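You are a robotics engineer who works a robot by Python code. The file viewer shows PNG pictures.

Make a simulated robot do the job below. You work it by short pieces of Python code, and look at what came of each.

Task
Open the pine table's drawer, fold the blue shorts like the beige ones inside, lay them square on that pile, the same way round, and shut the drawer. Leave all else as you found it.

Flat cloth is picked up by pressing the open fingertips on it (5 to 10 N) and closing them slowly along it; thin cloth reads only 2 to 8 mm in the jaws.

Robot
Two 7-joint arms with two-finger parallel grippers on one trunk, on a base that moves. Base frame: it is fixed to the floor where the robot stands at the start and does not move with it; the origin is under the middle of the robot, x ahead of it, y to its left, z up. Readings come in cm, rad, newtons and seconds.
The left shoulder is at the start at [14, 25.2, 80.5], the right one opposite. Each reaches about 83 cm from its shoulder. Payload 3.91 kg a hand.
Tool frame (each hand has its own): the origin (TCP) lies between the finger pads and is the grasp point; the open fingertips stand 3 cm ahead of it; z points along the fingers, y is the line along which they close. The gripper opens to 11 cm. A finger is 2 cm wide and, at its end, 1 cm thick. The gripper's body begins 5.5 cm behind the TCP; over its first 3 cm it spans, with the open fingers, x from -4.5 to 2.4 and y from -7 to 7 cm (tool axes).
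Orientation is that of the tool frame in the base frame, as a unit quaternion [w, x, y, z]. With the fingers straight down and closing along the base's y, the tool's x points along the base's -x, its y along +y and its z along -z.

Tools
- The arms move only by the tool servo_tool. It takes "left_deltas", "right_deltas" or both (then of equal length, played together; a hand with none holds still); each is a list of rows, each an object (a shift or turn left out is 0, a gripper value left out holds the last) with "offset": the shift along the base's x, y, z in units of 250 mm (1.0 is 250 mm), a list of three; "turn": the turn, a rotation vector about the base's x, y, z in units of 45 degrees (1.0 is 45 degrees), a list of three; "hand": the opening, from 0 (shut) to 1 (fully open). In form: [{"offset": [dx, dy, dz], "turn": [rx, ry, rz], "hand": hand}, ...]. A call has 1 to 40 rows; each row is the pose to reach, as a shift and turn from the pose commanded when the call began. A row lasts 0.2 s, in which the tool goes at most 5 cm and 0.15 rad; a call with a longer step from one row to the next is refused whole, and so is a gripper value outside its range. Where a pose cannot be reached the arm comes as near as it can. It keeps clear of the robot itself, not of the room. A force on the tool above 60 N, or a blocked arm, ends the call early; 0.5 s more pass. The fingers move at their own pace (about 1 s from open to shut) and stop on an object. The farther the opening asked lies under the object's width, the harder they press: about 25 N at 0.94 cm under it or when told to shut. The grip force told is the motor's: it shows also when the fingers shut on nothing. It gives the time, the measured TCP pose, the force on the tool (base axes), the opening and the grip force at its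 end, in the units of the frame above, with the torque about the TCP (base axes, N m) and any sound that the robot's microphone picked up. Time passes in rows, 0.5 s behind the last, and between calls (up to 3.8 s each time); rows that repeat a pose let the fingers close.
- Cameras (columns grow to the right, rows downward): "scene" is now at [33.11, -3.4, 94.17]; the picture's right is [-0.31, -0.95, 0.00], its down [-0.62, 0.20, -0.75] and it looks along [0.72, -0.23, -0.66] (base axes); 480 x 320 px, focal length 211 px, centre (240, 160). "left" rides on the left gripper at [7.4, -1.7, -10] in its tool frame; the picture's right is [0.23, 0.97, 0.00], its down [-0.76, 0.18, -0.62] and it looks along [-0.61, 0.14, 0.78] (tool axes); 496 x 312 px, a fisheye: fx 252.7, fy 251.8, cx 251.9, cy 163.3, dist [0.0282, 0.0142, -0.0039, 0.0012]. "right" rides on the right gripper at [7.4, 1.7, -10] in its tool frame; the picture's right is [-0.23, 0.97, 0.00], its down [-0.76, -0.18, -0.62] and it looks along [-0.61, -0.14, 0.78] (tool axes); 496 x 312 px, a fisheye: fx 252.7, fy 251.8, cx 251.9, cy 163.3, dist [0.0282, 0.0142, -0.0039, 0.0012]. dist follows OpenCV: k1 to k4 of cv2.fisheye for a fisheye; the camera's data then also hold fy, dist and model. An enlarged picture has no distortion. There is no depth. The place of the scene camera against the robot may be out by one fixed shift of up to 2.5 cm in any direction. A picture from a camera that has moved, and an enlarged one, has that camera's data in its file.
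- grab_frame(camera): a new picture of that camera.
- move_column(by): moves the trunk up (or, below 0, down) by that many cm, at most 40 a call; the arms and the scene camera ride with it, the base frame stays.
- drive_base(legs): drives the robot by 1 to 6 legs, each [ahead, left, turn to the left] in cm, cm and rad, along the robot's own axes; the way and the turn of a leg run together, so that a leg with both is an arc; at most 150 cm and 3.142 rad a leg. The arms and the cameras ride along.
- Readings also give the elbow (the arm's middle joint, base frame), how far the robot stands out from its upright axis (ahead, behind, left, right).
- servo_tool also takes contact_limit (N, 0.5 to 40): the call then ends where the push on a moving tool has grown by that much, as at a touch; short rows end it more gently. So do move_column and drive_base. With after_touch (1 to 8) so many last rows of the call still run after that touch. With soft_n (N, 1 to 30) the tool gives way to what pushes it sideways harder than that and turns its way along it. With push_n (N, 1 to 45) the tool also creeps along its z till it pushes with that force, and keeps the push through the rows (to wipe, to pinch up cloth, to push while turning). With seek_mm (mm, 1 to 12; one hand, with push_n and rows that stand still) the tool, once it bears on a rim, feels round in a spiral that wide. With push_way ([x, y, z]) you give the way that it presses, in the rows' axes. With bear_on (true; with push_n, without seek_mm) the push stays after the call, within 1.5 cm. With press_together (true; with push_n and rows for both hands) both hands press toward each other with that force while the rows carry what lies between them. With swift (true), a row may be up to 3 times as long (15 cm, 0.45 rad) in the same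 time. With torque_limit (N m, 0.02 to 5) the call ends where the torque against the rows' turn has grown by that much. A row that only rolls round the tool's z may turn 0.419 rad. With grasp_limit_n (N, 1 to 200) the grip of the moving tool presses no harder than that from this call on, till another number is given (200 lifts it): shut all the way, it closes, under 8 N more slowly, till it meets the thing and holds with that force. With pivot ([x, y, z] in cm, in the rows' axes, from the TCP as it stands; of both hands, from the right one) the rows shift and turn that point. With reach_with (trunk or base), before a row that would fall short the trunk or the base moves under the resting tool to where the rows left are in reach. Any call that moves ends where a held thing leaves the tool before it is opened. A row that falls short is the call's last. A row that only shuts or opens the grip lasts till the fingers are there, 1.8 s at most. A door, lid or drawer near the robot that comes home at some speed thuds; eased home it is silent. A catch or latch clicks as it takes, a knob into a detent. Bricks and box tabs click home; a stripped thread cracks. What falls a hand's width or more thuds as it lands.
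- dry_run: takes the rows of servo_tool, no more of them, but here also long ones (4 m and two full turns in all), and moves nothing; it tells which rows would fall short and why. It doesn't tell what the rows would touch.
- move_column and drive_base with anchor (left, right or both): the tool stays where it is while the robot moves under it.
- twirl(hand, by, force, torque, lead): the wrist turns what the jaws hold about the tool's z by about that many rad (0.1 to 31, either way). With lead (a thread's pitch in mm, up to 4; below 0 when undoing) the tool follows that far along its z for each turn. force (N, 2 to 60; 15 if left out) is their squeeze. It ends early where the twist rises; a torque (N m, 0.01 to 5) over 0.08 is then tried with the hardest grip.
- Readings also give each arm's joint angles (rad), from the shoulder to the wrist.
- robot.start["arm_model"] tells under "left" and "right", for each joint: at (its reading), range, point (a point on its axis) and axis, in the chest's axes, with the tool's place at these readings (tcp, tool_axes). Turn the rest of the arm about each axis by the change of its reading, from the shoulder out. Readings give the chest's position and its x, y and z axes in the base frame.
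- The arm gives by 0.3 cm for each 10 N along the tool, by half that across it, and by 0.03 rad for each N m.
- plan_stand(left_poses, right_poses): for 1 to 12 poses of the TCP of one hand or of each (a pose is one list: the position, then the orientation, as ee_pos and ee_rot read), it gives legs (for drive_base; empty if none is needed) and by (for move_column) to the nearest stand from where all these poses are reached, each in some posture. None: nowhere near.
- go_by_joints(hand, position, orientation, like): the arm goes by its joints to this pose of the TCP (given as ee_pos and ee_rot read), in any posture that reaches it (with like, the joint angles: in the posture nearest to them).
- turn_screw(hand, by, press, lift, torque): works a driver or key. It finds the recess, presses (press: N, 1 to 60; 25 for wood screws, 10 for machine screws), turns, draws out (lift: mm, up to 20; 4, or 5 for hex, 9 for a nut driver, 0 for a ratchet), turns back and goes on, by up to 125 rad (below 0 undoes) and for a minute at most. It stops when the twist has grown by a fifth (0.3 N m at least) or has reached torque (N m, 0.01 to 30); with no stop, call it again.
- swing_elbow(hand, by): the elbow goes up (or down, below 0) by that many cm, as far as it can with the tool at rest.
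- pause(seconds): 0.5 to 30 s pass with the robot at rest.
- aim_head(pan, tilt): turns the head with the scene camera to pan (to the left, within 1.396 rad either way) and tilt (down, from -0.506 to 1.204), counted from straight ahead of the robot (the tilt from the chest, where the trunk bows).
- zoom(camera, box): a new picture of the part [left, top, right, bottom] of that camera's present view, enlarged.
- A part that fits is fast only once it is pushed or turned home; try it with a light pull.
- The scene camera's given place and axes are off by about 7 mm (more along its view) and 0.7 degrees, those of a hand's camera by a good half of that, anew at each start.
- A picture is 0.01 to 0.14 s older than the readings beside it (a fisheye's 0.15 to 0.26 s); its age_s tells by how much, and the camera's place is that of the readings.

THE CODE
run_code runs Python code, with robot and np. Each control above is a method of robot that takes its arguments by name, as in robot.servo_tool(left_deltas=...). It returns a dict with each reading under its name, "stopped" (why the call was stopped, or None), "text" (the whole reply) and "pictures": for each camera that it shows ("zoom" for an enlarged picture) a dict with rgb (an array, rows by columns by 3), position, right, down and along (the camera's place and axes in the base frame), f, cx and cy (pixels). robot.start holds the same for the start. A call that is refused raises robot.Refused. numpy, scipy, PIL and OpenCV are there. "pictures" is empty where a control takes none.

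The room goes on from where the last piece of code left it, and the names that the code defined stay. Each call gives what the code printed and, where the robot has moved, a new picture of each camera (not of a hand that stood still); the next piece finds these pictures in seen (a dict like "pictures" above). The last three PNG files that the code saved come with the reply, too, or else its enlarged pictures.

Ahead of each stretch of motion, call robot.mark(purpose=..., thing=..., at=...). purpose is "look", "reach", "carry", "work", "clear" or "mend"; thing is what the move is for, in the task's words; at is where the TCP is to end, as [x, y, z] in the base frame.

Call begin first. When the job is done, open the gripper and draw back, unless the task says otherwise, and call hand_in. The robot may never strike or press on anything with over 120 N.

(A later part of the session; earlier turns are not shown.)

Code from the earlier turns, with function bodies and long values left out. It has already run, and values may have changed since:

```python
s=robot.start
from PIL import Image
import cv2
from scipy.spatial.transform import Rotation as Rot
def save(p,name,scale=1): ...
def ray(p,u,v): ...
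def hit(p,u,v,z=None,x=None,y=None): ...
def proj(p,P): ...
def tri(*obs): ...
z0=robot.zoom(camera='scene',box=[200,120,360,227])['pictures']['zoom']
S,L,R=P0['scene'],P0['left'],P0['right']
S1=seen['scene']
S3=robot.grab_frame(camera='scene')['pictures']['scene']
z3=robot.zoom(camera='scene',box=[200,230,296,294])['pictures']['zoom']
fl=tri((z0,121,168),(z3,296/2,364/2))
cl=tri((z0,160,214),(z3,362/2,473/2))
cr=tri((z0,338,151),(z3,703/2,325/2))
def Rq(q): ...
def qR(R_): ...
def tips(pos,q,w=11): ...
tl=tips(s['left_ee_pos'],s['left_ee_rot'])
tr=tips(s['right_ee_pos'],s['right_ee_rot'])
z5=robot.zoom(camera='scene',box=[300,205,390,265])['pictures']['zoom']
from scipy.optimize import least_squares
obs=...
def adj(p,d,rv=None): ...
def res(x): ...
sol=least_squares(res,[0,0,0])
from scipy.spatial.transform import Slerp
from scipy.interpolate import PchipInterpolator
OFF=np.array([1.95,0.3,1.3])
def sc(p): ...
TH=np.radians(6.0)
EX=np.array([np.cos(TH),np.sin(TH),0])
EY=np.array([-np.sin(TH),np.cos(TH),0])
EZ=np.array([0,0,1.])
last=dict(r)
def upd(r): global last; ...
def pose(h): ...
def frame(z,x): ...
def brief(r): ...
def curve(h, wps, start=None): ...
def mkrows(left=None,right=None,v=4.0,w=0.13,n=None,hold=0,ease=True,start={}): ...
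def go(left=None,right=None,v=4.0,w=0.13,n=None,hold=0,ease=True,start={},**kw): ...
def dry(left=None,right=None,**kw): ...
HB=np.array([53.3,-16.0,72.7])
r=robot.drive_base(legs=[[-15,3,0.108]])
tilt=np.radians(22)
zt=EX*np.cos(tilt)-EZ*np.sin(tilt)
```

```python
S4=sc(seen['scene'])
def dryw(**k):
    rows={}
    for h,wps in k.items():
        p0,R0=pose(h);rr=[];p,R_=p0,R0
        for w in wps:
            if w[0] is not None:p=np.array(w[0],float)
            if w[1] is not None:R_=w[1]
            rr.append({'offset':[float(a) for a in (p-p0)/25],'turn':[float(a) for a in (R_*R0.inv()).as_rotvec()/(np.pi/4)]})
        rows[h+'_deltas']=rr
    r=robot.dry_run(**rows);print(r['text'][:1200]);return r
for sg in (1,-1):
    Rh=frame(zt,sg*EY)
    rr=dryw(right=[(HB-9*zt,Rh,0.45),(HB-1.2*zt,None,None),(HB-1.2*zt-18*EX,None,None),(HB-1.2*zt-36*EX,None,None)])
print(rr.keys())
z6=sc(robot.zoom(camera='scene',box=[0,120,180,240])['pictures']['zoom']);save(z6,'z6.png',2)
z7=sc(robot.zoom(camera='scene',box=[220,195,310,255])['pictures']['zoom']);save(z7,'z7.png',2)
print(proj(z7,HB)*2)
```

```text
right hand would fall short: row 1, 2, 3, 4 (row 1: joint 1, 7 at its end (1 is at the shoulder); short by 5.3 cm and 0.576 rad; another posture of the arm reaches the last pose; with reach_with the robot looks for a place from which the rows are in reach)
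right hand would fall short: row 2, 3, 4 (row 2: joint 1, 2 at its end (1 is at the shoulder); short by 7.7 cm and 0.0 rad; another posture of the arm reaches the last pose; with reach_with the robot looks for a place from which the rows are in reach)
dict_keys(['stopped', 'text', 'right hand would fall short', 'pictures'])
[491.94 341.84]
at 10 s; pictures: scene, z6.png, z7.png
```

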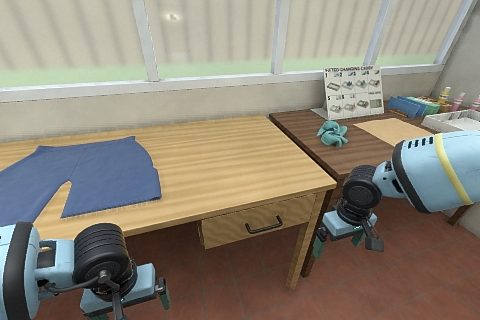

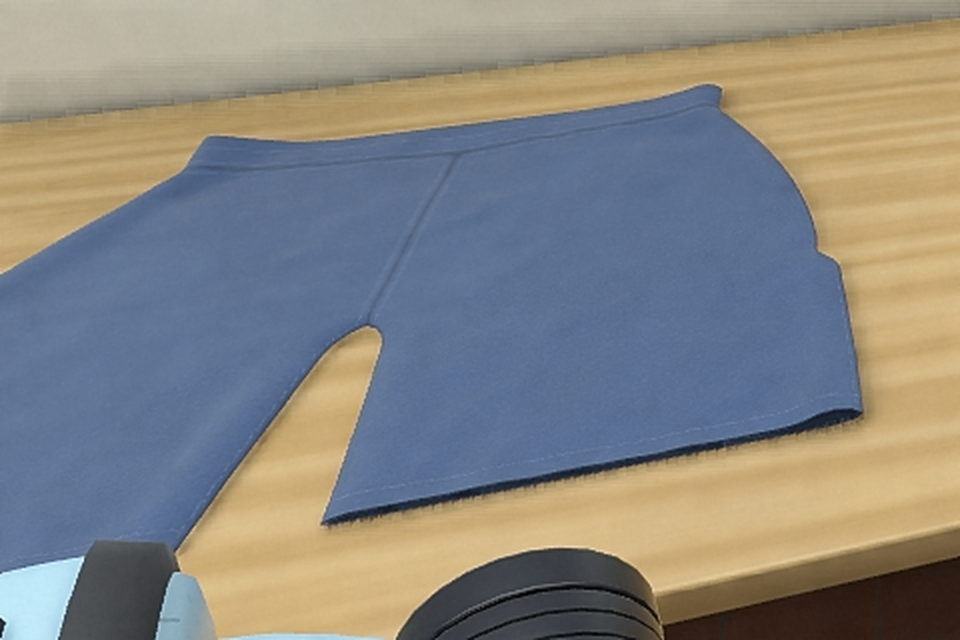

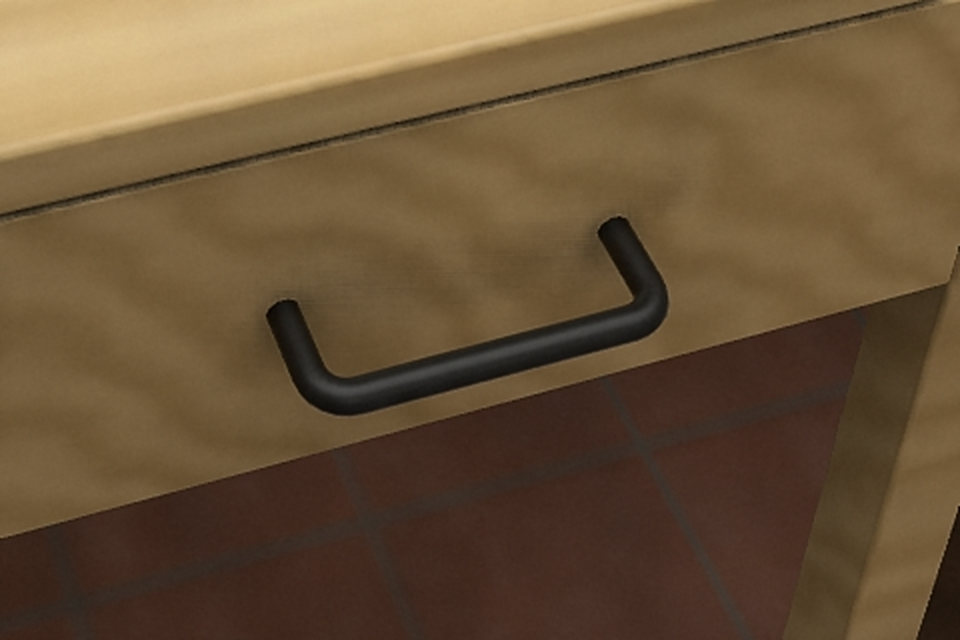

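```python
AM=s['arm_model']
def chest():
    return np.array(last['chest position'],float),np.array(last['chest axes'],float).T
def fk(h,q,ch=None,full=False):
    m=AM[h];Rm=np.eye(3);t=np.zeros(3);pts=[];axs=[]
    for i in range(7):
        a=np.array(m['axis'][i]);a=a/np.linalg.norm(a);p=np.array(m['point'][i])
        pts.append(Rm@p+t);axs.append(Rm@a)
        Ri=Rot.from_rotvec(a*(q[i]-m['at'][i])).as_matrix()
        t=Rm@(p-Ri@p)+t;Rm=Rm@Ri
    c,C=ch or chest()
    P=c+C@(Rm@np.array(m['tcp'])+t);M=C@Rm@np.array(m['tool_axes']).T
    if full: return P,M,[c+C@p for p in pts],[C@a for a in axs]
    return P,M
for h in ('left','right'):
    P,M,pts,_=fk(h,last[h+'_joint angles'],full=True);print(P,last[h+'_ee_pos'],(Rot.from_matrix(M)*pose(h)[1].inv()).magnitude(),pts[3],last[h+'_joint angles'])
RG=np.array(AM['left']['range'])
def ik(h,P,R_,q0,ch=None,it=80,cen=0.0):
    q=np.array(q0,float);Mt=R_.as_matrix();lo,hi=RG[:,0]+0.03,RG[:,1]-0.03
    for _ in range(it):
        p,M,pts,axs=fk(h,q,ch,True)
        e=np.r_[(P-p)/30,Rot.from_matrix(Mt@M.T).as_rotvec()]
        J=np.array([np.r_[np.cross(a,p-pt)/30,a] for a,pt in zip(axs,pts)]).T
        Ji=J.T@np.linalg.inv(J@J.T+0.003*np.eye(6))
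        dq=Ji@e
        if cen:
            mid=(lo+hi)/2;x=(q-mid)/((hi-lo)/2);dq+=(np.eye(7)-np.linalg.pinv(J)@J)@(-cen*x**5)
        elif np.linalg.norm(e)<1e-3: break
        dq*=min(1,0.4/np.abs(dq).max());q=np.clip(q+dq,lo,hi)
    p,M=fk(h,q,ch)
    return q,np.linalg.norm(P-p),Rot.from_matrix(Mt@M.T).magnitude()
def margin(q): return float(np.min(np.minimum(q-RG[:,0],RG[:,1]-q)))
rng=np.random.default_rng(0)
def sols(h,P,R_,n=25,ch=None):
    out=[]
    for _ in range(n):
        q,e,a=ik(h,P,R_,rng.uniform(RG[:,0],RG[:,1]),ch,it=70,cen=0.3)
        q,e,a=ik(h,P,R_,q,ch,it=20)
        if e<0.3 and a<0.02 and not any(np.abs(q-o).max()<0.5 for o in out): out.append(q)
    return sorted(out,key=lambda q:-margin(q))
for sg in (1,-1):
    Rh=frame(zt,sg*EY);print('sg',sg)
    for q in sols('right',HB-1.2*zt,Rh):
        q2,e,a=q,0,0
        for d in range(4,37,4): q2,e,a=ik('right',HB-1.2*zt-d*EX,Rh,q2)
        print(q,round(margin(q),2),fk('right',q,full=True)[2][3],'end',q2,round(e,1))
```

```text
[32.14 18.67 82.14] [32.19, 18.73, 82.15] 0.003001172510515755 [ 17.87  44.44 110.71] [2.0, 0.499, -1.869, 1.751, -1.677, 1.258, -1.869]
[ 37.29 -29.91  84.26] [37.3, -29.91, 84.26] 0.001313905779961597 [ 17.98 -43.27 123.46] [-0.527, 2.325, 0.415, 1.791, 1.88, -0.817, 0.628]
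sg 1
[ 0.69  0.09 -0.11  1.43 -0.1  -0.46  1.79] 0.49 [  4.39 -23.85  81.26] end [-0.44  0.03 -0.02  2.25 -0.22 -0.15  1.81] 0.0
[ 1.64  0.64 -2.01  1.43 -0.36 -0.88 -2.55] 0.46 [ 21.45 -37.04 100.61] end [ 1.23  0.92 -2.29  2.25 -0.93 -1.71 -2.61] 0.0
[ 1.05  0.62 -1.06  1.43  2.7   0.68 -0.08] 0.16 [ 12.77 -37.49  89.83] end [ 0.28  1.02 -1.18  2.25  2.01  1.22  0.24] 0.0
[ 0.75 -0.31  0.4   1.43 -2.83  0.51 -2.3 ] 0.03 [  4.46 -12.18  82.87] end [-0.43 -0.17  0.1   2.25 -2.31  0.23 -2.49] 0.0
sg -1
[ 1.19  0.66 -1.28  1.43 -0.44 -0.73  0.1 ] 1.06 [ 14.9  -38.35  92.35] end [ 0.54  1.05 -1.48  2.25 -1.09 -1.35  0.31] 0.0
[ 1.56  0.66 -1.88  1.43  2.76  0.86 -2.63] 0.1 [ 20.39 -37.7   99.22] end [ 1.13  0.97 -2.17  2.25  2.18  1.64 -2.66] 0.0
[ 0.76  0.34 -0.44  1.43  2.83  0.52  2.37] 0.03 [  6.72 -30.71  83.25] end [-0.42  0.22 -0.13  2.25  2.21  0.27  2.61] 0.0
[ 0.76 -0.33  0.43  1.43 -2.83  0.51  0.79] 0.03 [  4.6  -11.61  83.11] end [-0.43 -0.17  0.1   2.25 -2.31  0.23  0.65] 0.0
at 10 s; pictures: none, as the robot has not moved
```

```python
Rh=frame(zt,-EY)
for back in (10,16,20):
    Pp=HB-back*zt
    q1,e,a=ik('right',Pp,Rh,[1.0,0.8,-1.3,1.8,-0.7,-0.9,0.2]);print(back,q1,e)
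    q0=np.array(last['right_joint angles'])
    for t in np.linspace(0,1,9):
        P,M,pts,_=fk('right',q0+(q1-q0)*t,full=True);print('  ',P,M[:,2],pts[3])
```

```text
10 [ 1.09  0.85 -1.28  1.83 -0.43 -0.94  0.06] 0.005766875294745532
   [ 37.29 -29.91  84.26] [ 0.01  0.   -1.  ] [ 17.98 -43.27 123.46]
   [ 37.35 -42.31  85.86] [ 0.15 -0.17 -0.98] [ 12.32 -48.16 123.78]
   [ 34.94 -51.25  85.27] [ 0.23 -0.29 -0.93] [  6.9  -51.91 121.65]
   [ 32.26 -55.81  82.21] [ 0.28 -0.36 -0.89] [  2.62 -54.26 117.41]
   [ 31.2  -55.67  77.63] [ 0.36 -0.38 -0.85] [  0.21 -55.06 111.77]
   [ 32.67 -51.    73.21] [ 0.47 -0.36 -0.81] [  0.04 -54.28 105.65]
   [ 36.38 -42.36  70.79] [ 0.63 -0.27 -0.73] [  2.12 -51.97 100.06]
   [ 40.9  -30.62  71.74] [ 0.8  -0.12 -0.59] [  6.05 -48.31  95.86]
   [ 44.07 -16.97  76.45] [ 0.92  0.1  -0.37] [ 11.15 -43.56  93.71]
16 [ 1.01  0.95 -1.28  2.05 -0.46 -1.06  0.05] 0.018534007721770097
   [ 37.29 -29.91  84.26] [ 0.01  0.   -1.  ] [ 17.98 -43.27 123.46]
   [ 36.37 -41.48  85.39] [ 0.12 -0.17 -0.98] [ 12.65 -47.89 123.89]
   [ 33.56 -49.58  84.71] [ 0.18 -0.3  -0.94] [  7.47 -51.51 122.12]
   [ 30.72 -53.51  82.03] [ 0.24 -0.37 -0.9 ] [  3.23 -53.94 118.43]
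   [ 29.39 -53.12  78.17] [ 0.33 -0.39 -0.86] [  0.55 -55.02 113.36]
   [ 30.29 -48.62  74.56] [ 0.46 -0.36 -0.81] [ -0.17 -54.71 107.67]
   [ 33.08 -40.57  72.78] [ 0.62 -0.27 -0.74] [  1.14 -53.05 102.19]
   [ 36.46 -29.81  74.04] [ 0.79 -0.11 -0.6 ] [  4.25 -50.15  97.71]
   [ 38.53 -17.56  78.7 ] [ 0.92  0.1  -0.37] [  8.67 -46.22  94.85]
20 [ 0.96  1.01 -1.28  2.19 -0.5  -1.14  0.05] 0.00015125136698987938
   [ 37.29 -29.91  84.26] [ 0.01  0.   -1.  ] [ 17.98 -43.27 123.46]
   [ 35.73 -41.06  85.08] [ 0.1  -0.18 -0.98] [ 12.86 -47.72 123.93]
   [ 32.59 -48.71  84.31] [ 0.16 -0.31 -0.94] [  7.84 -51.27 122.37]
   [ 29.56 -52.29  81.83] [ 0.22 -0.38 -0.9 ] [  3.63 -53.72 118.99]
   [ 28.01 -51.72  78.37] [ 0.31 -0.4  -0.86] [  0.81 -54.95 114.27]
   [ 28.53 -47.27  75.23] [ 0.44 -0.37 -0.82] [ -0.24 -54.9  108.86]
   [ 30.75 -39.49  73.87] [ 0.62 -0.27 -0.74] [  0.61 -53.59 103.5 ]
   [ 33.44 -29.3   75.41] [ 0.79 -0.11 -0.6 ] [  3.18 -51.13  98.91]
   [ 34.86 -17.94  80.19] [ 0.92  0.1  -0.37] [  7.12 -47.68  95.68]
at 10 s; pictures: none, as the robot has not moved
```

```python
Pp=HB-11*zt
q1,e,a=ik('right',Pp,Rh,[1.09,0.85,-1.28,1.83,-0.43,-0.94,0.06])
robot.mark(purpose='reach',thing='drawer handle',at=[float(a) for a in HB-1.2*zt])
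r=robot.go_by_joints(hand='right',position=[float(a) for a in Pp],orientation=qR(Rh),like=[float(a) for a in q1]);brief(r);print(r['right_joint angles'])
```

```text
t 14.5 stopped None
  left [32.21, 18.72, 82.12] [0.003, -0.052, 0.999, -0.002] F [-0.3, -0.1, 0.1] T [0.01, -0.03, 0.01] w 11.0 gf 0.0 el [17.91, 44.5, 110.79]
  right [43.18, -17.03, 76.86] [-0.416, 0.616, -0.555, 0.372] F [0.0, -0.3, 0.2] T [0.03, 0.01, 0.05] w 11.0 gf 0.1 el [10.21, -44.02, 93.3]
   robot x, y, heading: [-14.9, 1.87, 0.102]
[1.035, 0.857, -1.22, 1.871, -0.433, -0.941, 0.026]
at 14 s; pictures: scene, right
```

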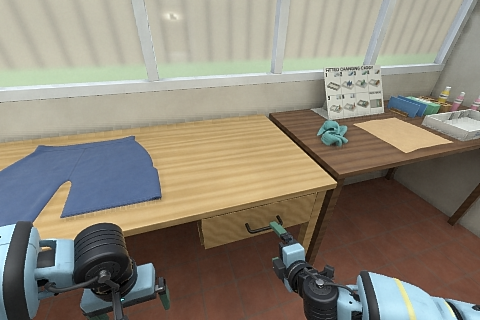

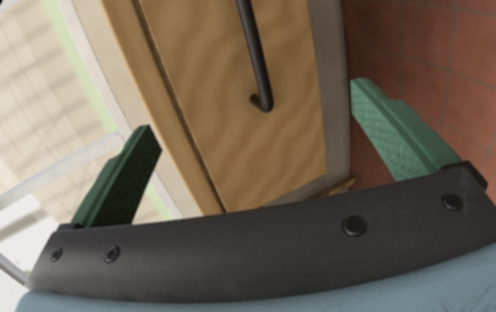

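```python
R1=seen['right'];save(R1,'r1.png',2)
print(tri((R1,255,99),(L,46.5,125),(R,485,105)), tri((R1,267,104),(L,33,97),(R,486,79)))
print(tri((R1,255,99),(z7,283/2,310/2)), tri((R1,267,104),(z7,338/2,397/2)))
print([proj(R1,HB+k*EY) for k in (5.3,0,-5.3)])
```

```text
(array([ 56.61, -10.66,  71.94]), [1.26, 0.36, 1.23]) (array([ 53.09, -11.73,  72.01]), [1.28, 0.42, 1.3])
(array([ 57.93, -10.62,  70.75]), [0.65, 0.65]) (array([ 54.35, -11.63,  70.72]), [0.71, 0.71])
[array([263.48, 129.77]), array([250.9 ,  79.39]), array([235.42,  20.05])]
at 14 s; pictures: r1.png
```

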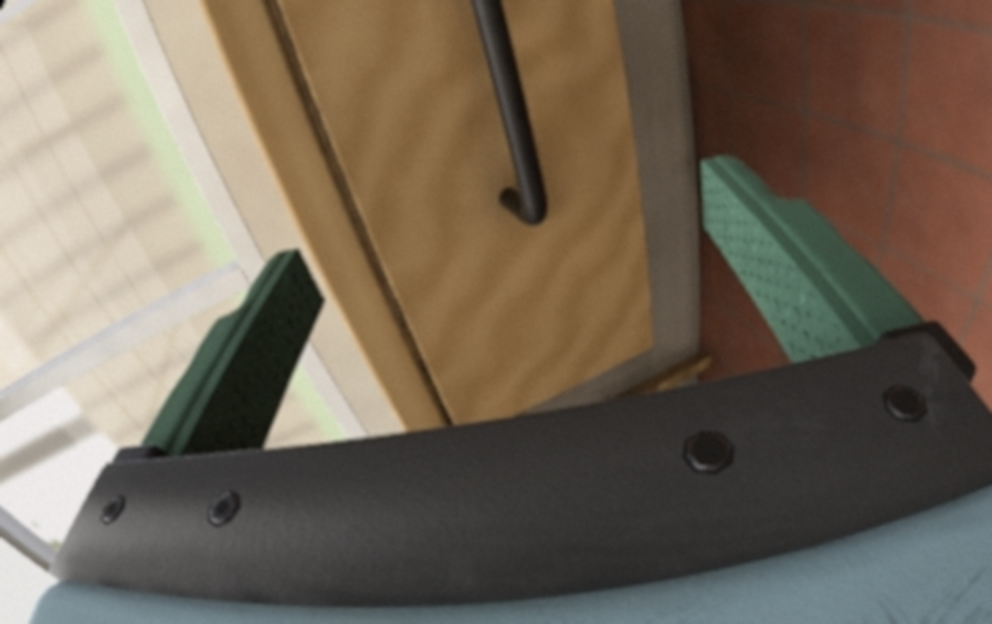

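```python
R1b=robot.grab_frame(camera='right')['pictures']['right']
def overlay(p,pts,name,scale=2,lines=[]):
    im=cv2.resize(np.asarray(p['rgb']).astype(np.uint8),None,fx=scale,fy=scale,interpolation=cv2.INTER_CUBIC)
    f=lambda P:tuple(int(round(a)) for a in (proj(p,P)+0.0)*scale)
    for P in pts: cv2.circle(im,f(P),3,(255,0,0),-1)
    for ln in lines:
        for a,b in zip(ln[:-1],ln[1:]):
            for t in np.arange(0,1,0.1): cv2.line(im,f(np.array(a)+(np.array(b)-a)*t),f(np.array(a)+(np.array(b)-a)*(t+0.1)),(255,255,0),1)
    Image.fromarray(im).save(name)
def fcorners(h):
    p,R_=pose(h);w=last[h+'_grip_width']
    return [p+R_.apply([x,sg*(w/2+y),3]) for sg in (1,-1) for x in (-1,1) for y in (0,1)]
overlay(R1b,fcorners('right')+[HB+k*EY for k in (5.3,0,-5.3)],'r1.png')
zz=sc(robot.zoom(camera='scene',box=[235,200,340,270])['pictures']['zoom'])
overlay(zz,fcorners('right')+[HB+k*EY for k in (5.3,0,-5.3)],'z.png')
print(R1b['position'],R1['position'],R1b['age_s'])
```

```text
[ 34.03 -25.41  78.93] [ 34.03 -25.41  78.93] 0.195
at 14 s; pictures: r1.png, z.png
```

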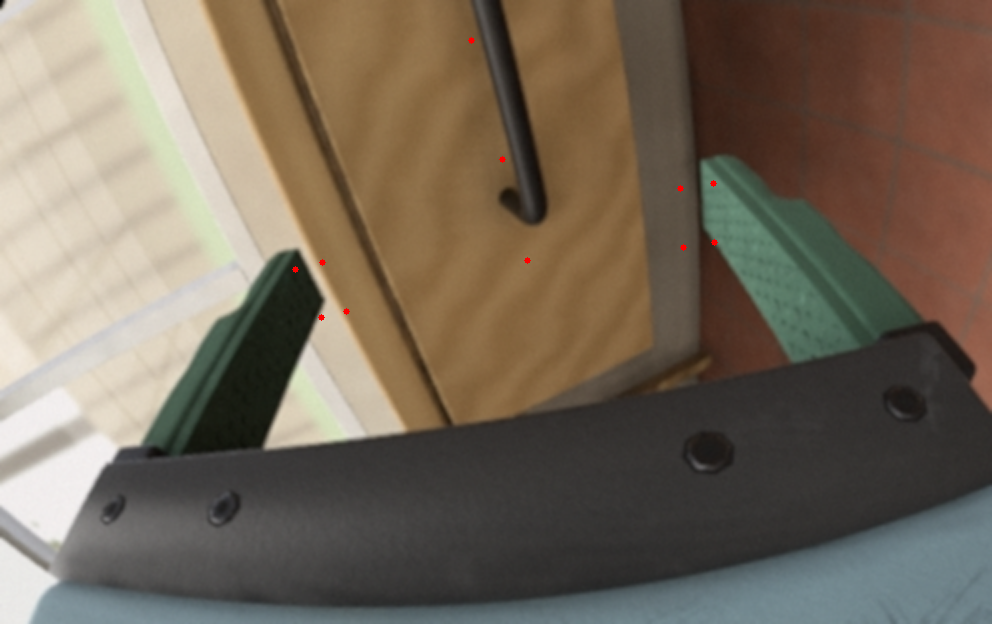

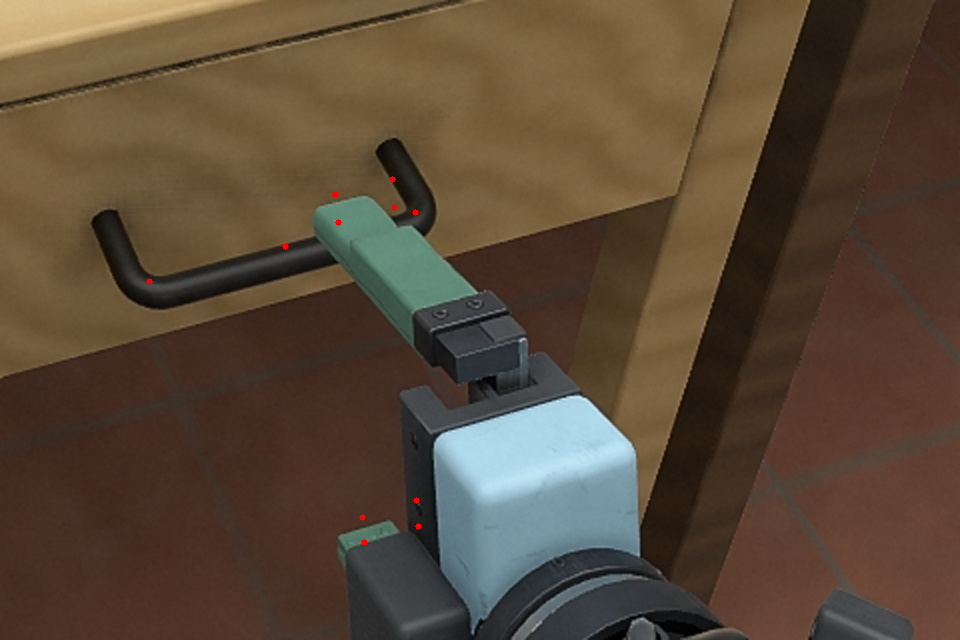

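```python
def raw(p):
    q=dict(p);q['position']=np.array(p['position'])-OFF;return q
z7r,zzr=raw(z7),raw(zz)
def cadj(p,t,rv,tw=np.zeros(3)):
    A=np.array([p['right'],p['down'],p['along']]).T
    return adj(p,A@t+tw,rv)
def fpt(pos,q,x,y,z=3): return np.array(pos)+Rq(q).apply([x,y,z])
sl=(s['left_ee_pos'],s['left_ee_rot']);sr=(s['right_ee_pos'],s['right_ee_rot']);cr_=(last['right_ee_pos'],last['right_ee_rot'])
# (camera, picture, point or landmark name, u, v, sigma in cm)
OB=[('s',p,P,u,v,0.35) for p,P,u,v in obs]
OB+=[('s',zzr,fpt(*cr_,0,-6.0),345/2,203/2,0.3),('s',zzr,fpt(*cr_,0,5.5),365/2,528/2,0.3)]
OB+=[('r',R,fpt(*sr,1,5.5),351,81.5,0.08),('r',R,fpt(*sr,-1,5.5),352.5,114,0.08),('r',R,fpt(*sr,1,-5.5),149.5,125.5,0.08),('r',R,fpt(*sr,-1,-5.5),162,149.5,0.08)]
OB+=[('l',L,fpt(*sl,1,5.5),345,134,0.08),('l',L,fpt(*sl,-1,5.5),333.5,156.5,0.08),('l',L,fpt(*sl,1,-5.5),162,96.5,0.08),('l',L,fpt(*sl,-1,-5.5),162,122.5,0.08)]
LM={'fl':[56,-10,72.5],'fr':[57.5,-21.5,72.5],'cl':[52.7,-11,72.5],'cr':[54,-21.5,72.5],'bl':[55,4.6,62],'tc':[60,-44,81]}
OB+=[('s',z0,'fl',121,168,.15),('s',z3,'fl',148,182,.15),('s',z7r,'fl',141.5,155,.3),('l',L,'fl',46.5,125,.3),('r',R,'fl',485,105,.3),('r',R1,'fl',254,99,.3),
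('s',z0,'fr',305,110,.15),('s',z3,'fr',328.5,107,.15),('s',z7r,'fr',306.5,113,.3),
('s',z0,'cl',154,212,.15),('s',z3,'cl',176,234,.15),('s',z7r,'cl',166,197,.3),('l',L,'cl',33,97,.3),('r',R,'cl',486,79,.3),('r',R1,'cl',267,105,.3),
('s',z0,'cr',337,149,.15),('s',z3,'cr',351,161,.15),('s',z7r,'cr',325,157,.3),
('s',S,'bl',155,238.7,.3),('s',S3,'bl',181,301.5,.3),('l',L,'bl',185.5,99,.3),('r',R1,'bl',326,175,.3),
('s',S,'tc',416,80.5,.3),('s',S3,'tc',331,207.5,.3)]
names=list(LM)
def unpack(x): return {'s':(x[0:3],x[3:6],x[6:9]),'l':(x[9:12],x[12:15]),'r':(x[15:18],x[18:21])},{n:x[21+3*i:24+3*i] for i,n in enumerate(names)}
def res(x):
    C,Lm=unpack(x);o=[]
    for c,p,P,u,v,sg in OB:
        P=Lm[P] if isinstance(P,str) else P
        oo,d=ray(cadj(p,*C[c]),u,v);e=(P-oo)-((P-oo)@d)*d;o+=list(e/sg)
    o+=list(x[0:3]/[.5,.5,.9])+list(x[3:6]/0.01)+list(x[6:9]/1.3)
    for k in (9,15): o+=list(x[k:k+3]/[.3,.3,.6])+list(x[k+3:k+6]/0.006)
    o+=[(Lm['fl'][2]-Lm[n][2])/0.1 for n in ('fr','cl','cr')]
    return np.array(o)
sol=least_squares(res,np.r_[np.zeros(21),np.array([LM[n] for n in names],float).ravel()])
CAL,Lm=unpack(sol.x);print(CAL,Lm,sep='\n')
rs=res(sol.x)[:3*len(OB)].reshape(-1,3);print([(o[0],o[2] if isinstance(o[2],str) else 'f',round(float(np.linalg.norm(e)*o[5]),2)) for o,e in zip(OB,rs)])
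```

```text
{'s': (array([ 0.34, -0.11,  0.29]), array([ 0.01,  0.  , -0.01]), array([1.45, 0.55, 1.15])), 'l': (array([-0.14, -0.06,  0.16]), array([-0., -0., -0.])), 'r': (array([0.17, 0.26, 1.77]), array([-0., -0.,  0.]))}
{'fl': array([ 57.06, -10.68,  71.7 ]), 'fr': array([ 58.47, -22.53,  71.7 ]), 'cl': array([ 53.7 , -11.43,  71.69]), 'cr': array([ 54.9 , -22.46,  71.7 ]), 'bl': array([55.37,  4.28, 63.69]), 'tc': array([ 61.  , -45.01,  81.82])}
[('s', 'f', 0.33), ('s', 'f', 0.12), ('s', 'f', 0.04), ('s', 'f', 0.28), ('s', 'f', 0.32), ('s', 'f', 0.33), ('s', 'f', 0.35), ('s', 'f', 0.25), ('r', 'f', 0.04), ('r', 'f', 0.05), ('r', 'f', 0.12), ('r', 'f', 0.13), ('l', 'f', 0.09), ('l', 'f', 0.1), ('l', 'f', 0.13), ('l', 'f', 0.12), ('s', 'fl', 0.05), ('s', 'fl', 0.04), ('s', 'fl', 0.04), ('l', 'fl', 0.04), ('r', 'fl', 0.15), ('r', 'fl', 0.16), ('s', 'fr', 0.01), ('s', 'fr', 0.01), ('s', 'fr', 0.02), ('s', 'cl', 0.09), ('s', 'cl', 0.06), ('s', 'cl', 0.14), ('l', 'cl', 0.28), ('r', 'cl', 0.16), ('r', 'cl', 0.3), ('s', 'cr', 0.06), ('s', 'cr', 0.02), ('s', 'cr', 0.18), ('s', 'bl', 0.23), ('s', 'bl', 0.07), ('l', 'bl', 0.13), ('r', 'bl', 0.09), ('s', 'tc', 0.11), ('s', 'tc', 0.11)]
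at 14 s; pictures: none, as the robot has not moved
```

```python
def cal(p,c):
    if c=='s':
        t,rv,tw=CAL['s'];hd=last['robot x, y, heading'][2]
        return cadj(p,t,rv,Rot.from_rotvec([0,0,hd]).apply(tw))
    return cadj(p,*CAL[c])
def grab(c): return cal(robot.grab_frame(camera=c)['pictures'][c],c[0])
def zoom(c,box): return cal(robot.zoom(camera=c,box=[int(round(b)) for b in box])['pictures']['zoom'],c[0])
def fl_(a): return [round(float(x),2) for x in a]
HB=np.array([54.3,-16.95,71.7])
G=HB-1.4*zt
robot.mark(purpose='reach',thing='drawer handle',at=fl_(G))
r=go(right=[(HB-6*zt,Rh,0.42),(G,None,0.36)],v=2.0)
overlay(cal(seen['right'],'r') if False else grab('right'),fcorners('right')+[HB+k*EY for k in (5.5,0,-5.5)],'r1.png')
zz=zoom('scene',[230,195,320,255]);overlay(zz,fcorners('right')+[HB+k*EY for k in (5.5,0,-5.5)],'z.png')
```

```text
t 16.3 stopped None
  left [32.2, 18.72, 82.12] [0.003, -0.052, 0.999, -0.002] F [-0.1, -0.1, -0.1] T [0.02, -0.02, 0.0] w 11.0 gf 0.0 el [17.91, 44.5, 110.79]
  right [52.96, -17.05, 72.14] [-0.415, 0.617, -0.554, 0.373] F [-0.1, -0.2, 0.2] T [0.02, 0.03, 0.04] w 3.98 gf 0.0 el [14.39, -37.89, 91.5]
   right joints allow a turn about the tool's z of: [4.538, -4.014]
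   robot x, y, heading: [-14.9, 1.87, 0.102]
at 16 s; pictures: scene, right, r1.png, z.png
```

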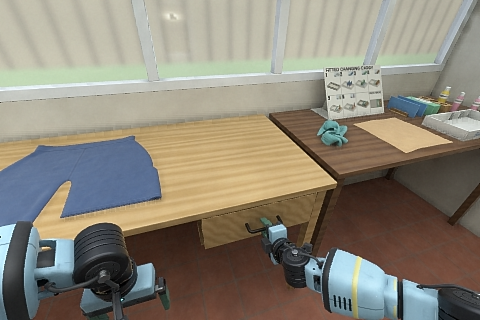

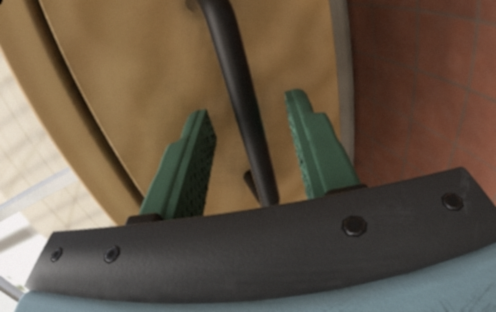

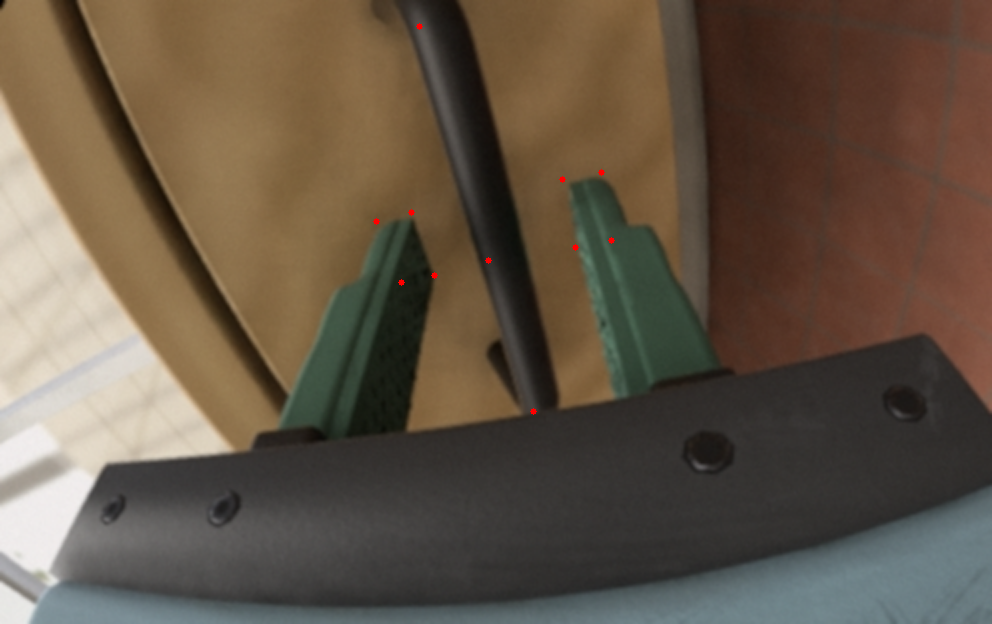

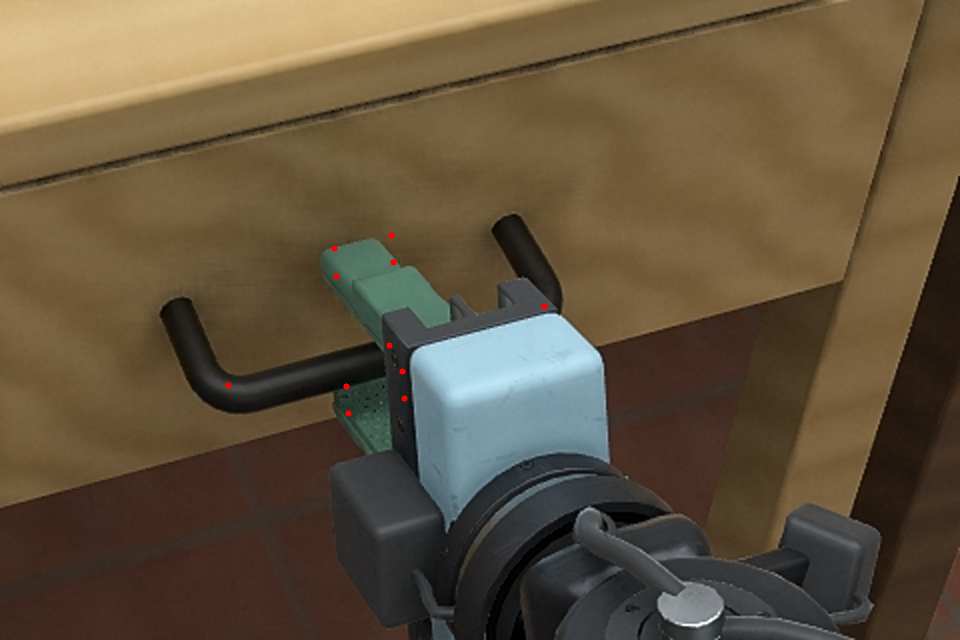

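```python
def grip(**k):
    kw={a:k.pop(a) for a in list(k) if a not in('left','right')}
    r=robot.servo_tool(**{h+'_deltas':[{'hand':float(v)}] for h,v in k.items()},**kw);brief(r);return r
robot.mark(purpose='work',thing='drawer',at=fl_(G-22*EX))
r=grip(right=0)
if 0.6<r['right_grip_width']<1.8:
    p0=pose('right')[0]
    r=go(right=[(p0-22*EX,None)],v=2.2,soft_n=8)
```

```text
t 17.1 stopped None
  left [32.22, 18.71, 82.11] [0.003, -0.052, 0.999, -0.002] F [-0.1, -0.1, 0.1] T [0.01, -0.02, 0.01] w 11.0 gf 0.0 el [17.91, 44.5, 110.79]
  right [52.88, -17.18, 72.01] [-0.414, 0.618, -0.554, 0.373] F [-2.1, -0.8, 0.3] T [0.0, 0.03, 0.05] w 1.18 gf 24.5 el [14.29, -38.0, 91.5]
   right joints allow a turn about the tool's z of: [4.538, -4.014]
   robot x, y, heading: [-14.9, 1.87, 0.102]
t 20.1 stopped None
  left [32.32, 18.7, 82.07] [0.002, -0.052, 0.999, -0.002] F [-0.1, -0.1, 0.0] T [0.01, -0.02, 0.0] w 11.0 gf 0.0 el [17.91, 44.5, 110.79]
  right [31.8, -19.67, 71.98] [-0.414, 0.616, -0.553, 0.379] F [13.3, -2.9, -3.0] T [-0.17, 0.07, 0.16] w 1.18 gf 25.1 el [2.6, -46.9, 92.1]
   right joints allow a turn about the tool's z of: [4.887, -3.84]
   robot x, y, heading: [-14.9, 1.87, 0.102]
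at 20 s; pictures: scene, right
```

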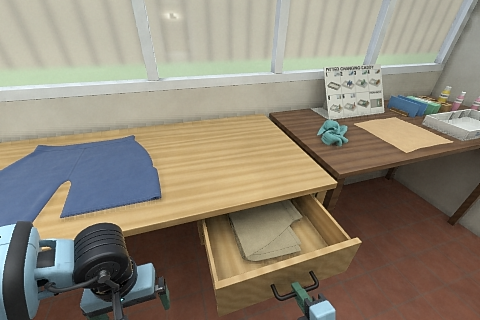

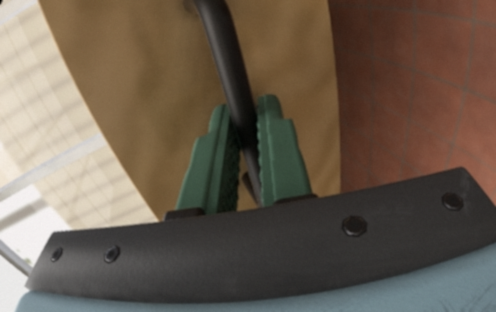

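```python
p0=pose('right')[0]
dr=dryw(right=[(p0-8*EX,None),(p0-14*EX,None),(p0-18*EX,None)])
robot.mark(purpose='work',thing='drawer',at=fl_(p0-15*EX))
r=go(right=[(p0-15*EX,None)],v=2.0,contact_limit=12)
```

```text
every row is in reach
t 26.5 stopped None
  left [32.31, 18.66, 82.08] [0.002, -0.052, 0.999, -0.002] F [0.0, 0.0, -0.1] T [0.0, 0.0, 0.01] w 11.0 gf 0.0 el [17.89, 44.41, 110.8]
  right [16.97, -21.42, 71.89] [-0.414, 0.615, -0.551, 0.382] F [14.1, -7.8, -5.9] T [-0.12, 0.06, 0.02] w 1.18 gf 25.1 el [-3.91, -49.69, 94.08]
   right joints allow a turn about the tool's z of: [2.793, -3.491]
   robot x, y, heading: [-14.9, 1.87, 0.102]
at 27 s; pictures: scene, right
```

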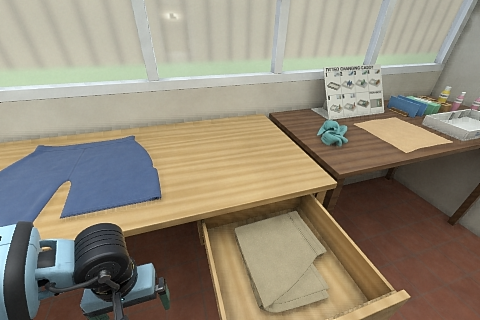

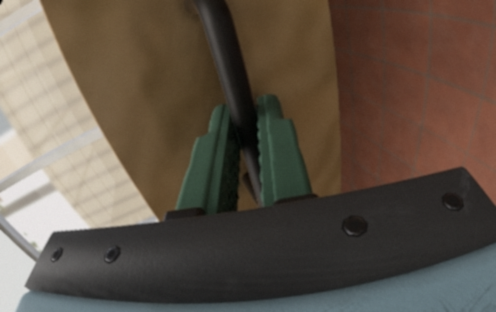

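```python
S5=grab('scene')
za=zoom('scene',[200,200,380,320]);save(za,'za.png',2.5)
zb=zoom('scene',[250,255,340,315]);save(zb,'zb.png',2.5)
zc=zoom('scene',[230,203,335,273]);save(zc,'zc.png',2.5)
print(last['time'],pose('right')[0])
```

```text
26.5 [ 16.97 -21.42  71.89]
at 27 s; pictures: za.png, zb.png, zc.png
```

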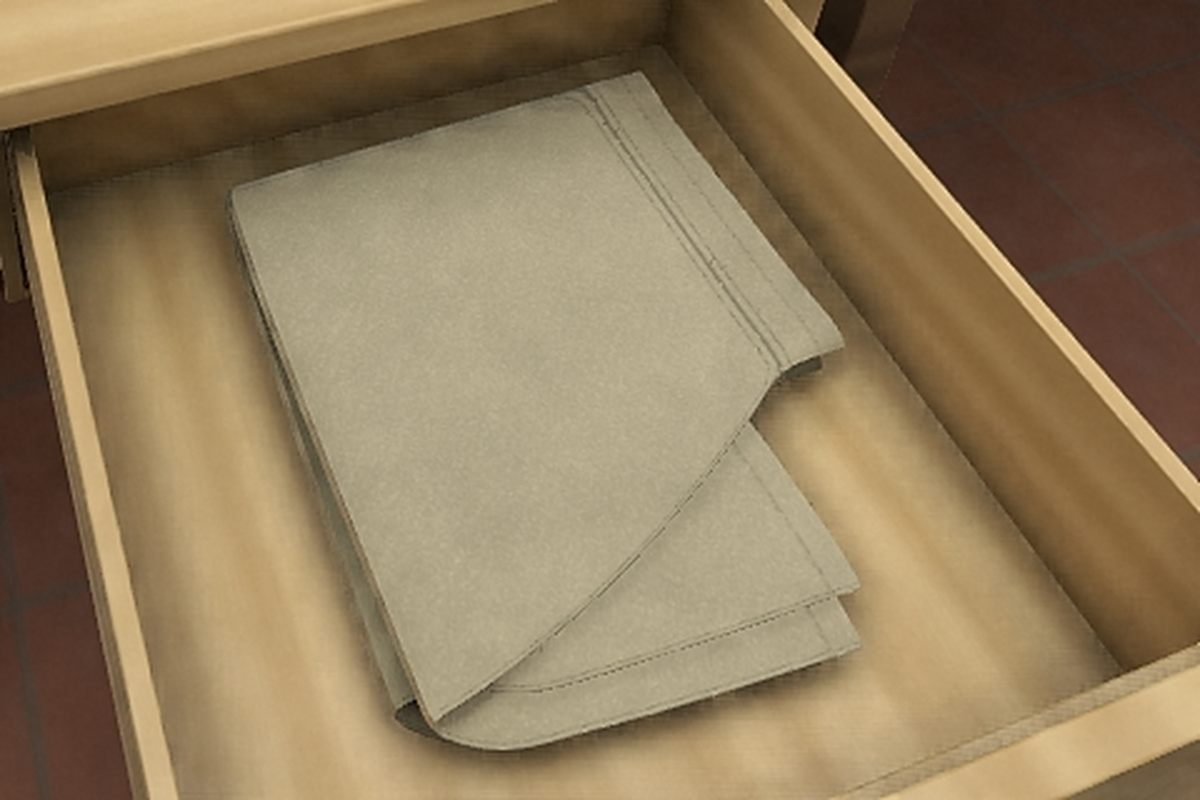

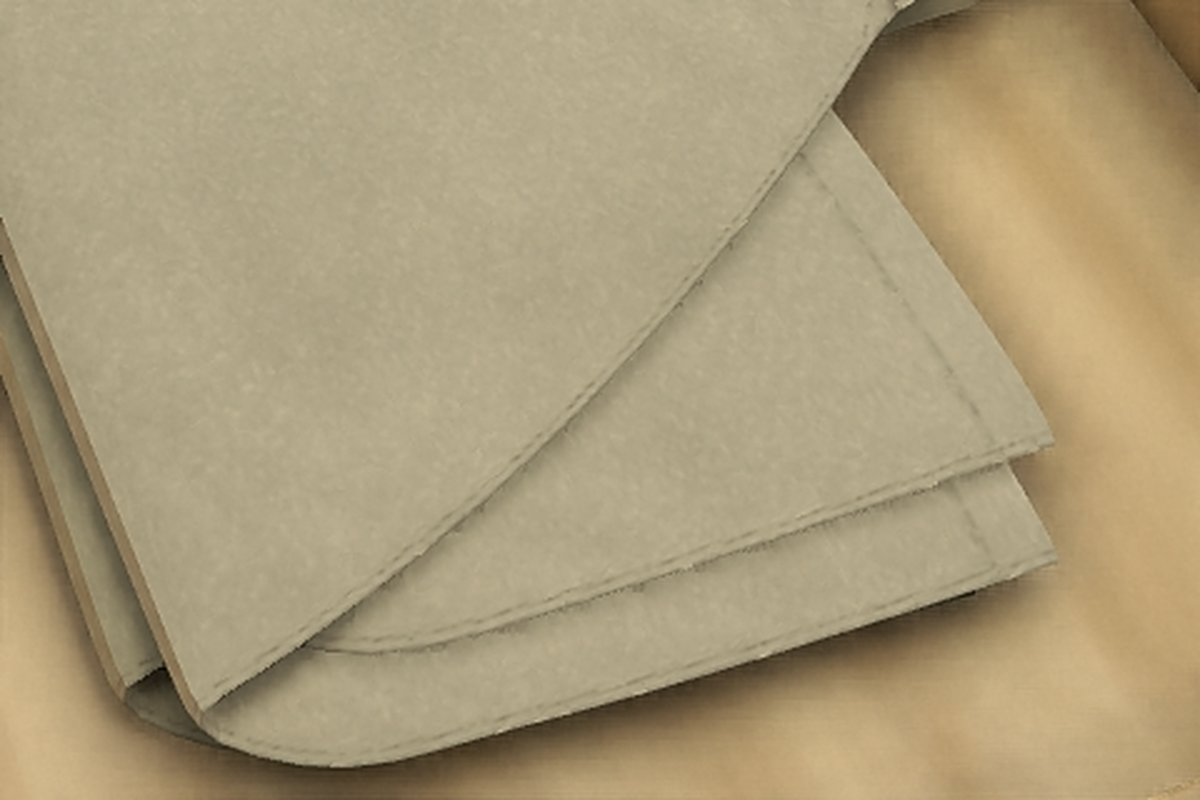

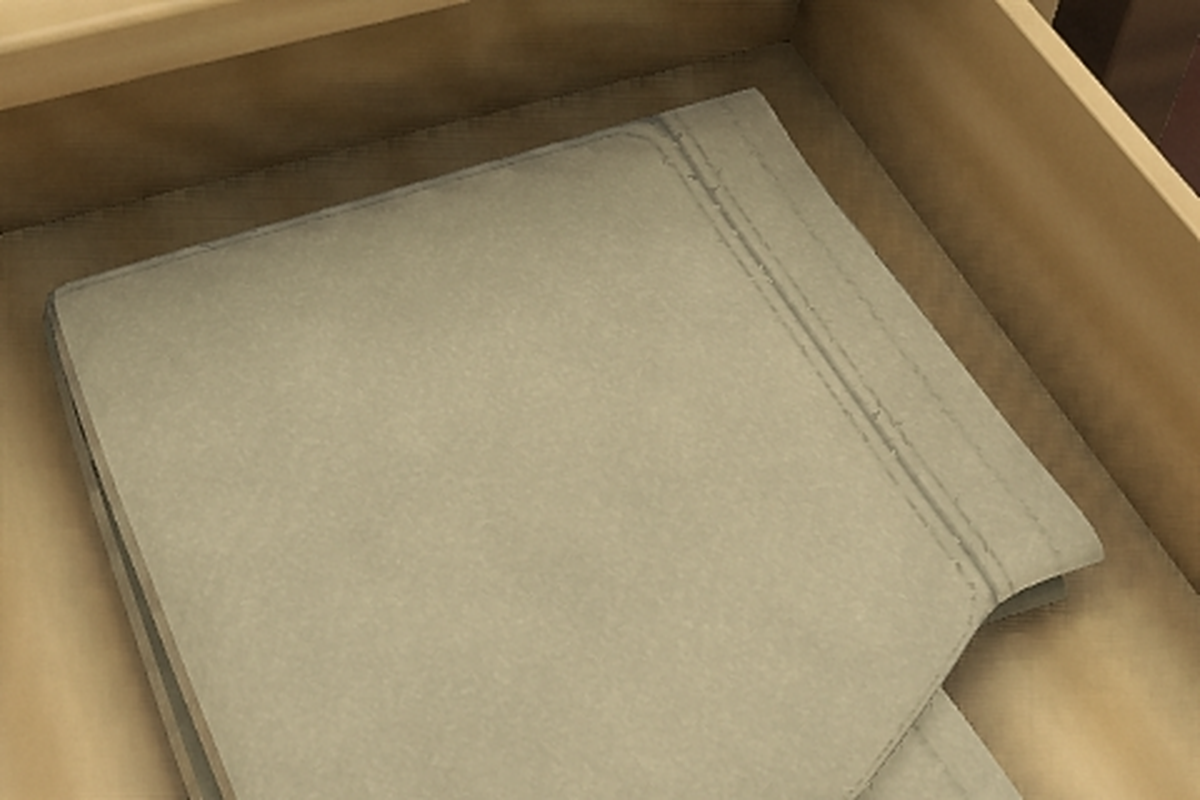

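```python
TH=np.radians(6.6)
EX=np.array([np.cos(TH),np.sin(TH),0]);EY=np.array([-np.sin(TH),np.cos(TH),0])
def T(P): return np.array([P@EX,P@EY,P[2]])
def W(u,v,z): return u*EX+v*EY+z*EZ
ZT=81.8
print('cam',T(S5['position']),'handle tcp',T(pose('right')[0]),'closed handle',T(HB))
print('table edge',T(hit(S5,336,182.5,z=ZT)),T(hit(S5,130,229,z=ZT)), 'far',T(hit(S5,268,115.5,z=ZT)))
k=2.5
for z in (76,77,78):
    print('walls z',z,[T(hit(za,u/k,v/k,z=z)) for u,v in ((35,150),(175,795),(765,0),(1198,510))])
for z in (64.5,65.5,66.5):
    print('floor z',z,[T(hit(za,u/k,v/k,z=z)) for u,v in ((50,195),(662,45),(1125,670))])
pile={'backleft':(233,190),'backright':(641,71),'waistfront':(845,347),'hem1':(860,588),'hem2':(861,645),'frontleft':(437,722),'front':(510,749),'lowfold':(397,715)}
for z in (67,69):
    print(z,{n:T(hit(za,u/k,v/k,z=z))[:2] for n,(u,v) in pile.items()})
z6c=cal(raw(z6),'s')
for n,(u,v) in {'waistL':(207,137),'waistR':(720,86),'crotch':(370,325),'seamtop':(457,153),'hemRin':(323,523),'hemRout':(862,412),'kink':(818,250),'Lin':(178,550)}.items():
    print(n,T(hit(z6c,u/2,v/2,z=ZT+0.7)))
```

```text
cam [  9.94   0.22 131.36] handle tcp [ 14.4  -23.23  71.89] closed handle [ 51.99 -23.08  71.7 ]
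table edge [ 55.81 -51.48  81.8 ] [55.64 17.86 81.8 ] far [121.66 -53.41  81.8 ]
walls z 76 [array([56.59, -3.1 , 76.  ]), array([28.78, -3.04, 76.  ]), array([ 55.05, -43.36,  76.  ]), array([ 26.04, -43.43,  76.  ])]
walls z 77 [array([55.75, -3.04, 77.  ]), array([28.44, -2.98, 77.  ]), array([ 54.23, -42.58,  77.  ]), array([ 25.75, -42.64,  77.  ])]
walls z 78 [array([54.91, -2.98, 78.  ]), array([28.1 , -2.92, 78.  ]), array([ 53.42, -41.79,  78.  ]), array([ 25.46, -41.85,  78.  ])]
floor z 64.5 [array([62.86, -4.07, 64.5 ]), array([ 62.85, -43.7 ,  64.5 ]), array([ 24.96, -43.87,  64.5 ])]
floor z 65.5 [array([62.06, -4.  , 65.5 ]), array([ 62.05, -43.04,  65.5 ]), array([ 24.74, -43.21,  65.5 ])]
floor z 66.5 [array([61.27, -3.94, 66.5 ]), array([ 61.26, -42.38,  66.5 ]), array([ 24.52, -42.55,  66.5 ])]
67 {'backleft': array([ 58.25, -13.63]), 'backright': array([ 59.36, -39.72]), 'waistfront': array([ 40.22, -40.2 ]), 'hem1': array([ 30.37, -33.72]), 'hem2': array([ 28.45, -32.34]), 'frontleft': array([ 31.12, -14.23]), 'front': array([ 29.39, -16.62]), 'lowfold': array([ 31.82, -12.78])}
69 {'backleft': array([ 56.75, -13.2 ]), 'backright': array([ 57.83, -38.48]), 'waistfront': array([ 39.28, -38.94]), 'hem1': array([ 29.74, -32.67]), 'hem2': array([ 27.88, -31.33]), 'frontleft': array([ 30.46, -13.78]), 'front': array([ 28.79, -16.1 ]), 'lowfold': array([ 31.14, -12.38])}
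waistL [116.49  62.34  82.5 ]
waistR [114.33  21.62  82.5 ]
crotch [83.77 40.72 82.5 ]
seamtop [107.51  41.42  82.5 ]
hemRin [65.06 37.45 82.5 ]
hemRout [65.55  9.28 82.5 ]
kink [84.26 12.28 82.5 ]
Lin [65.17 44.09 82.5 ]
at 27 s; pictures: none, as the robot has not moved
```

```python
robot.mark(purpose='look',thing='drawer',at=fl_(pose('right')[0]))
r=robot.aim_head(pan=-0.3,tilt=1.2);upd(r)
S6=grab('scene');save(S6,'s6.png',2.5);print(S6['position'],r['stands out'],r['right_joint angles'])
```

```text
[  5.06   2.31 125.55] [53.0, 29.0, 46.0, 60.0] [0.38, 1.054, -1.292, 2.196, -1.133, -1.253, 0.325]
at 28 s; pictures: scene, s6.png
```

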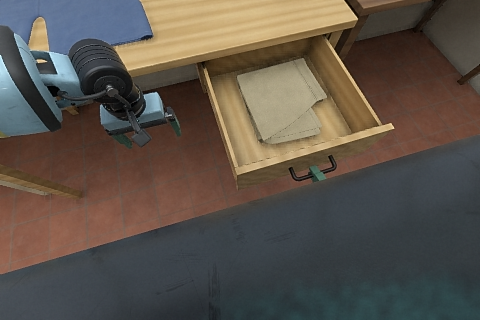

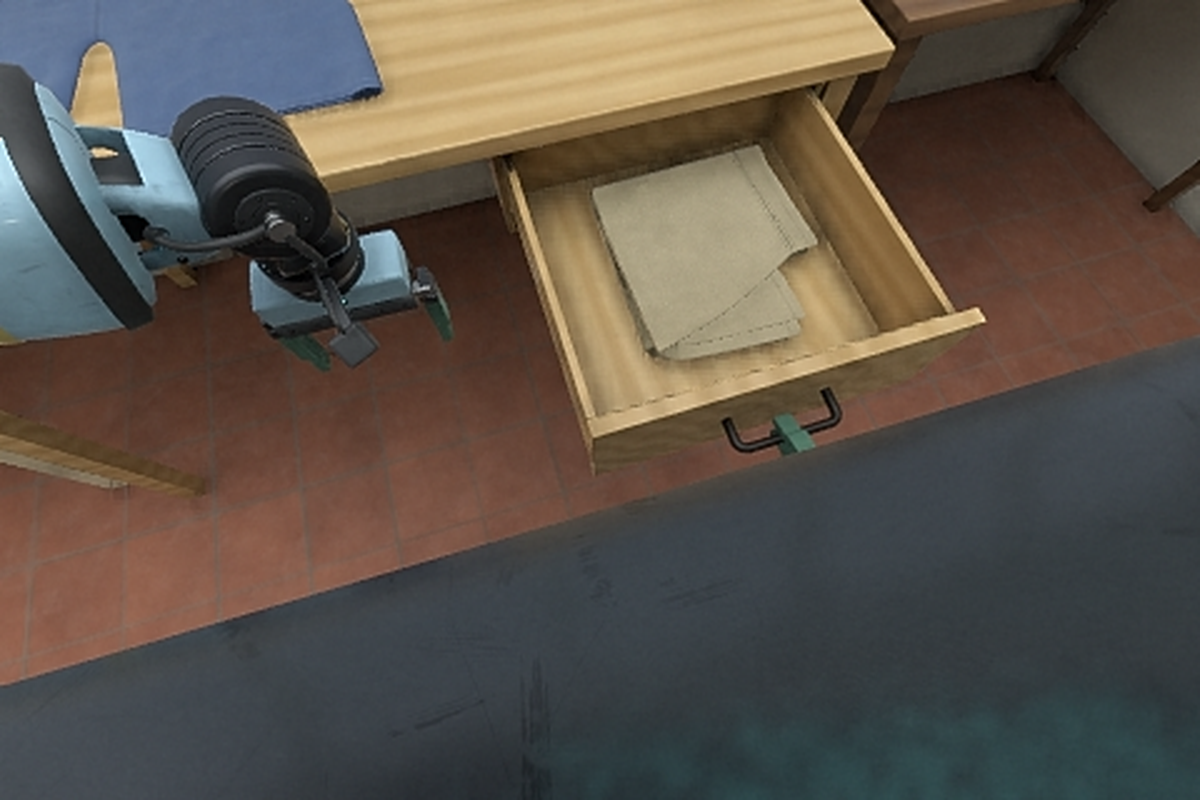

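```python
p0=pose('right')[0]
tgt=p0-6.5*EX-0.12*EY-0.1*EZ
dr=dryw(right=[(tgt,None)])
robot.mark(purpose='work',thing='drawer',at=fl_(tgt))
r=go(right=[(tgt,None)],v=1.0,contact_limit=20)
print(T(pose('right')[0]),r['right_joint angles'])
```

```text
every row is in reach
t 31.3 stopped stopped in row 9 (right hand): the force on the tool changed by as much as was asked; the commanded pose now lies on the row's line, as far along as the tool got
  left [32.18, 18.7, 82.14] [0.003, -0.052, 0.999, -0.002] F [0.0, 0.1, 0.0] T [-0.01, 0.0, 0.01] w 11.0 gf 0.1 el [17.89, 44.41, 110.8]
  right [11.41, -21.77, 72.48] [-0.421, 0.61, -0.547, 0.389] F [-5.5, -0.4, 0.3] T [-0.01, -0.01, -0.01] w 1.17 gf 25.5 el [-6.02, -50.11, 94.6]
   right joints allow a turn about the tool's z of: [2.618, -3.316]
   robot x, y, heading: [-14.78, 2.4, 0.101]
   stopped in row 9 (right hand): the force on the tool changed by as much as was asked; the commanded pose now lies on the row's line, as far along as the tool got
[  8.83 -22.94  72.48] [0.278, 1.066, -1.361, 2.217, -1.299, -1.354, 0.37]
at 31 s; pictures: scene, right
```

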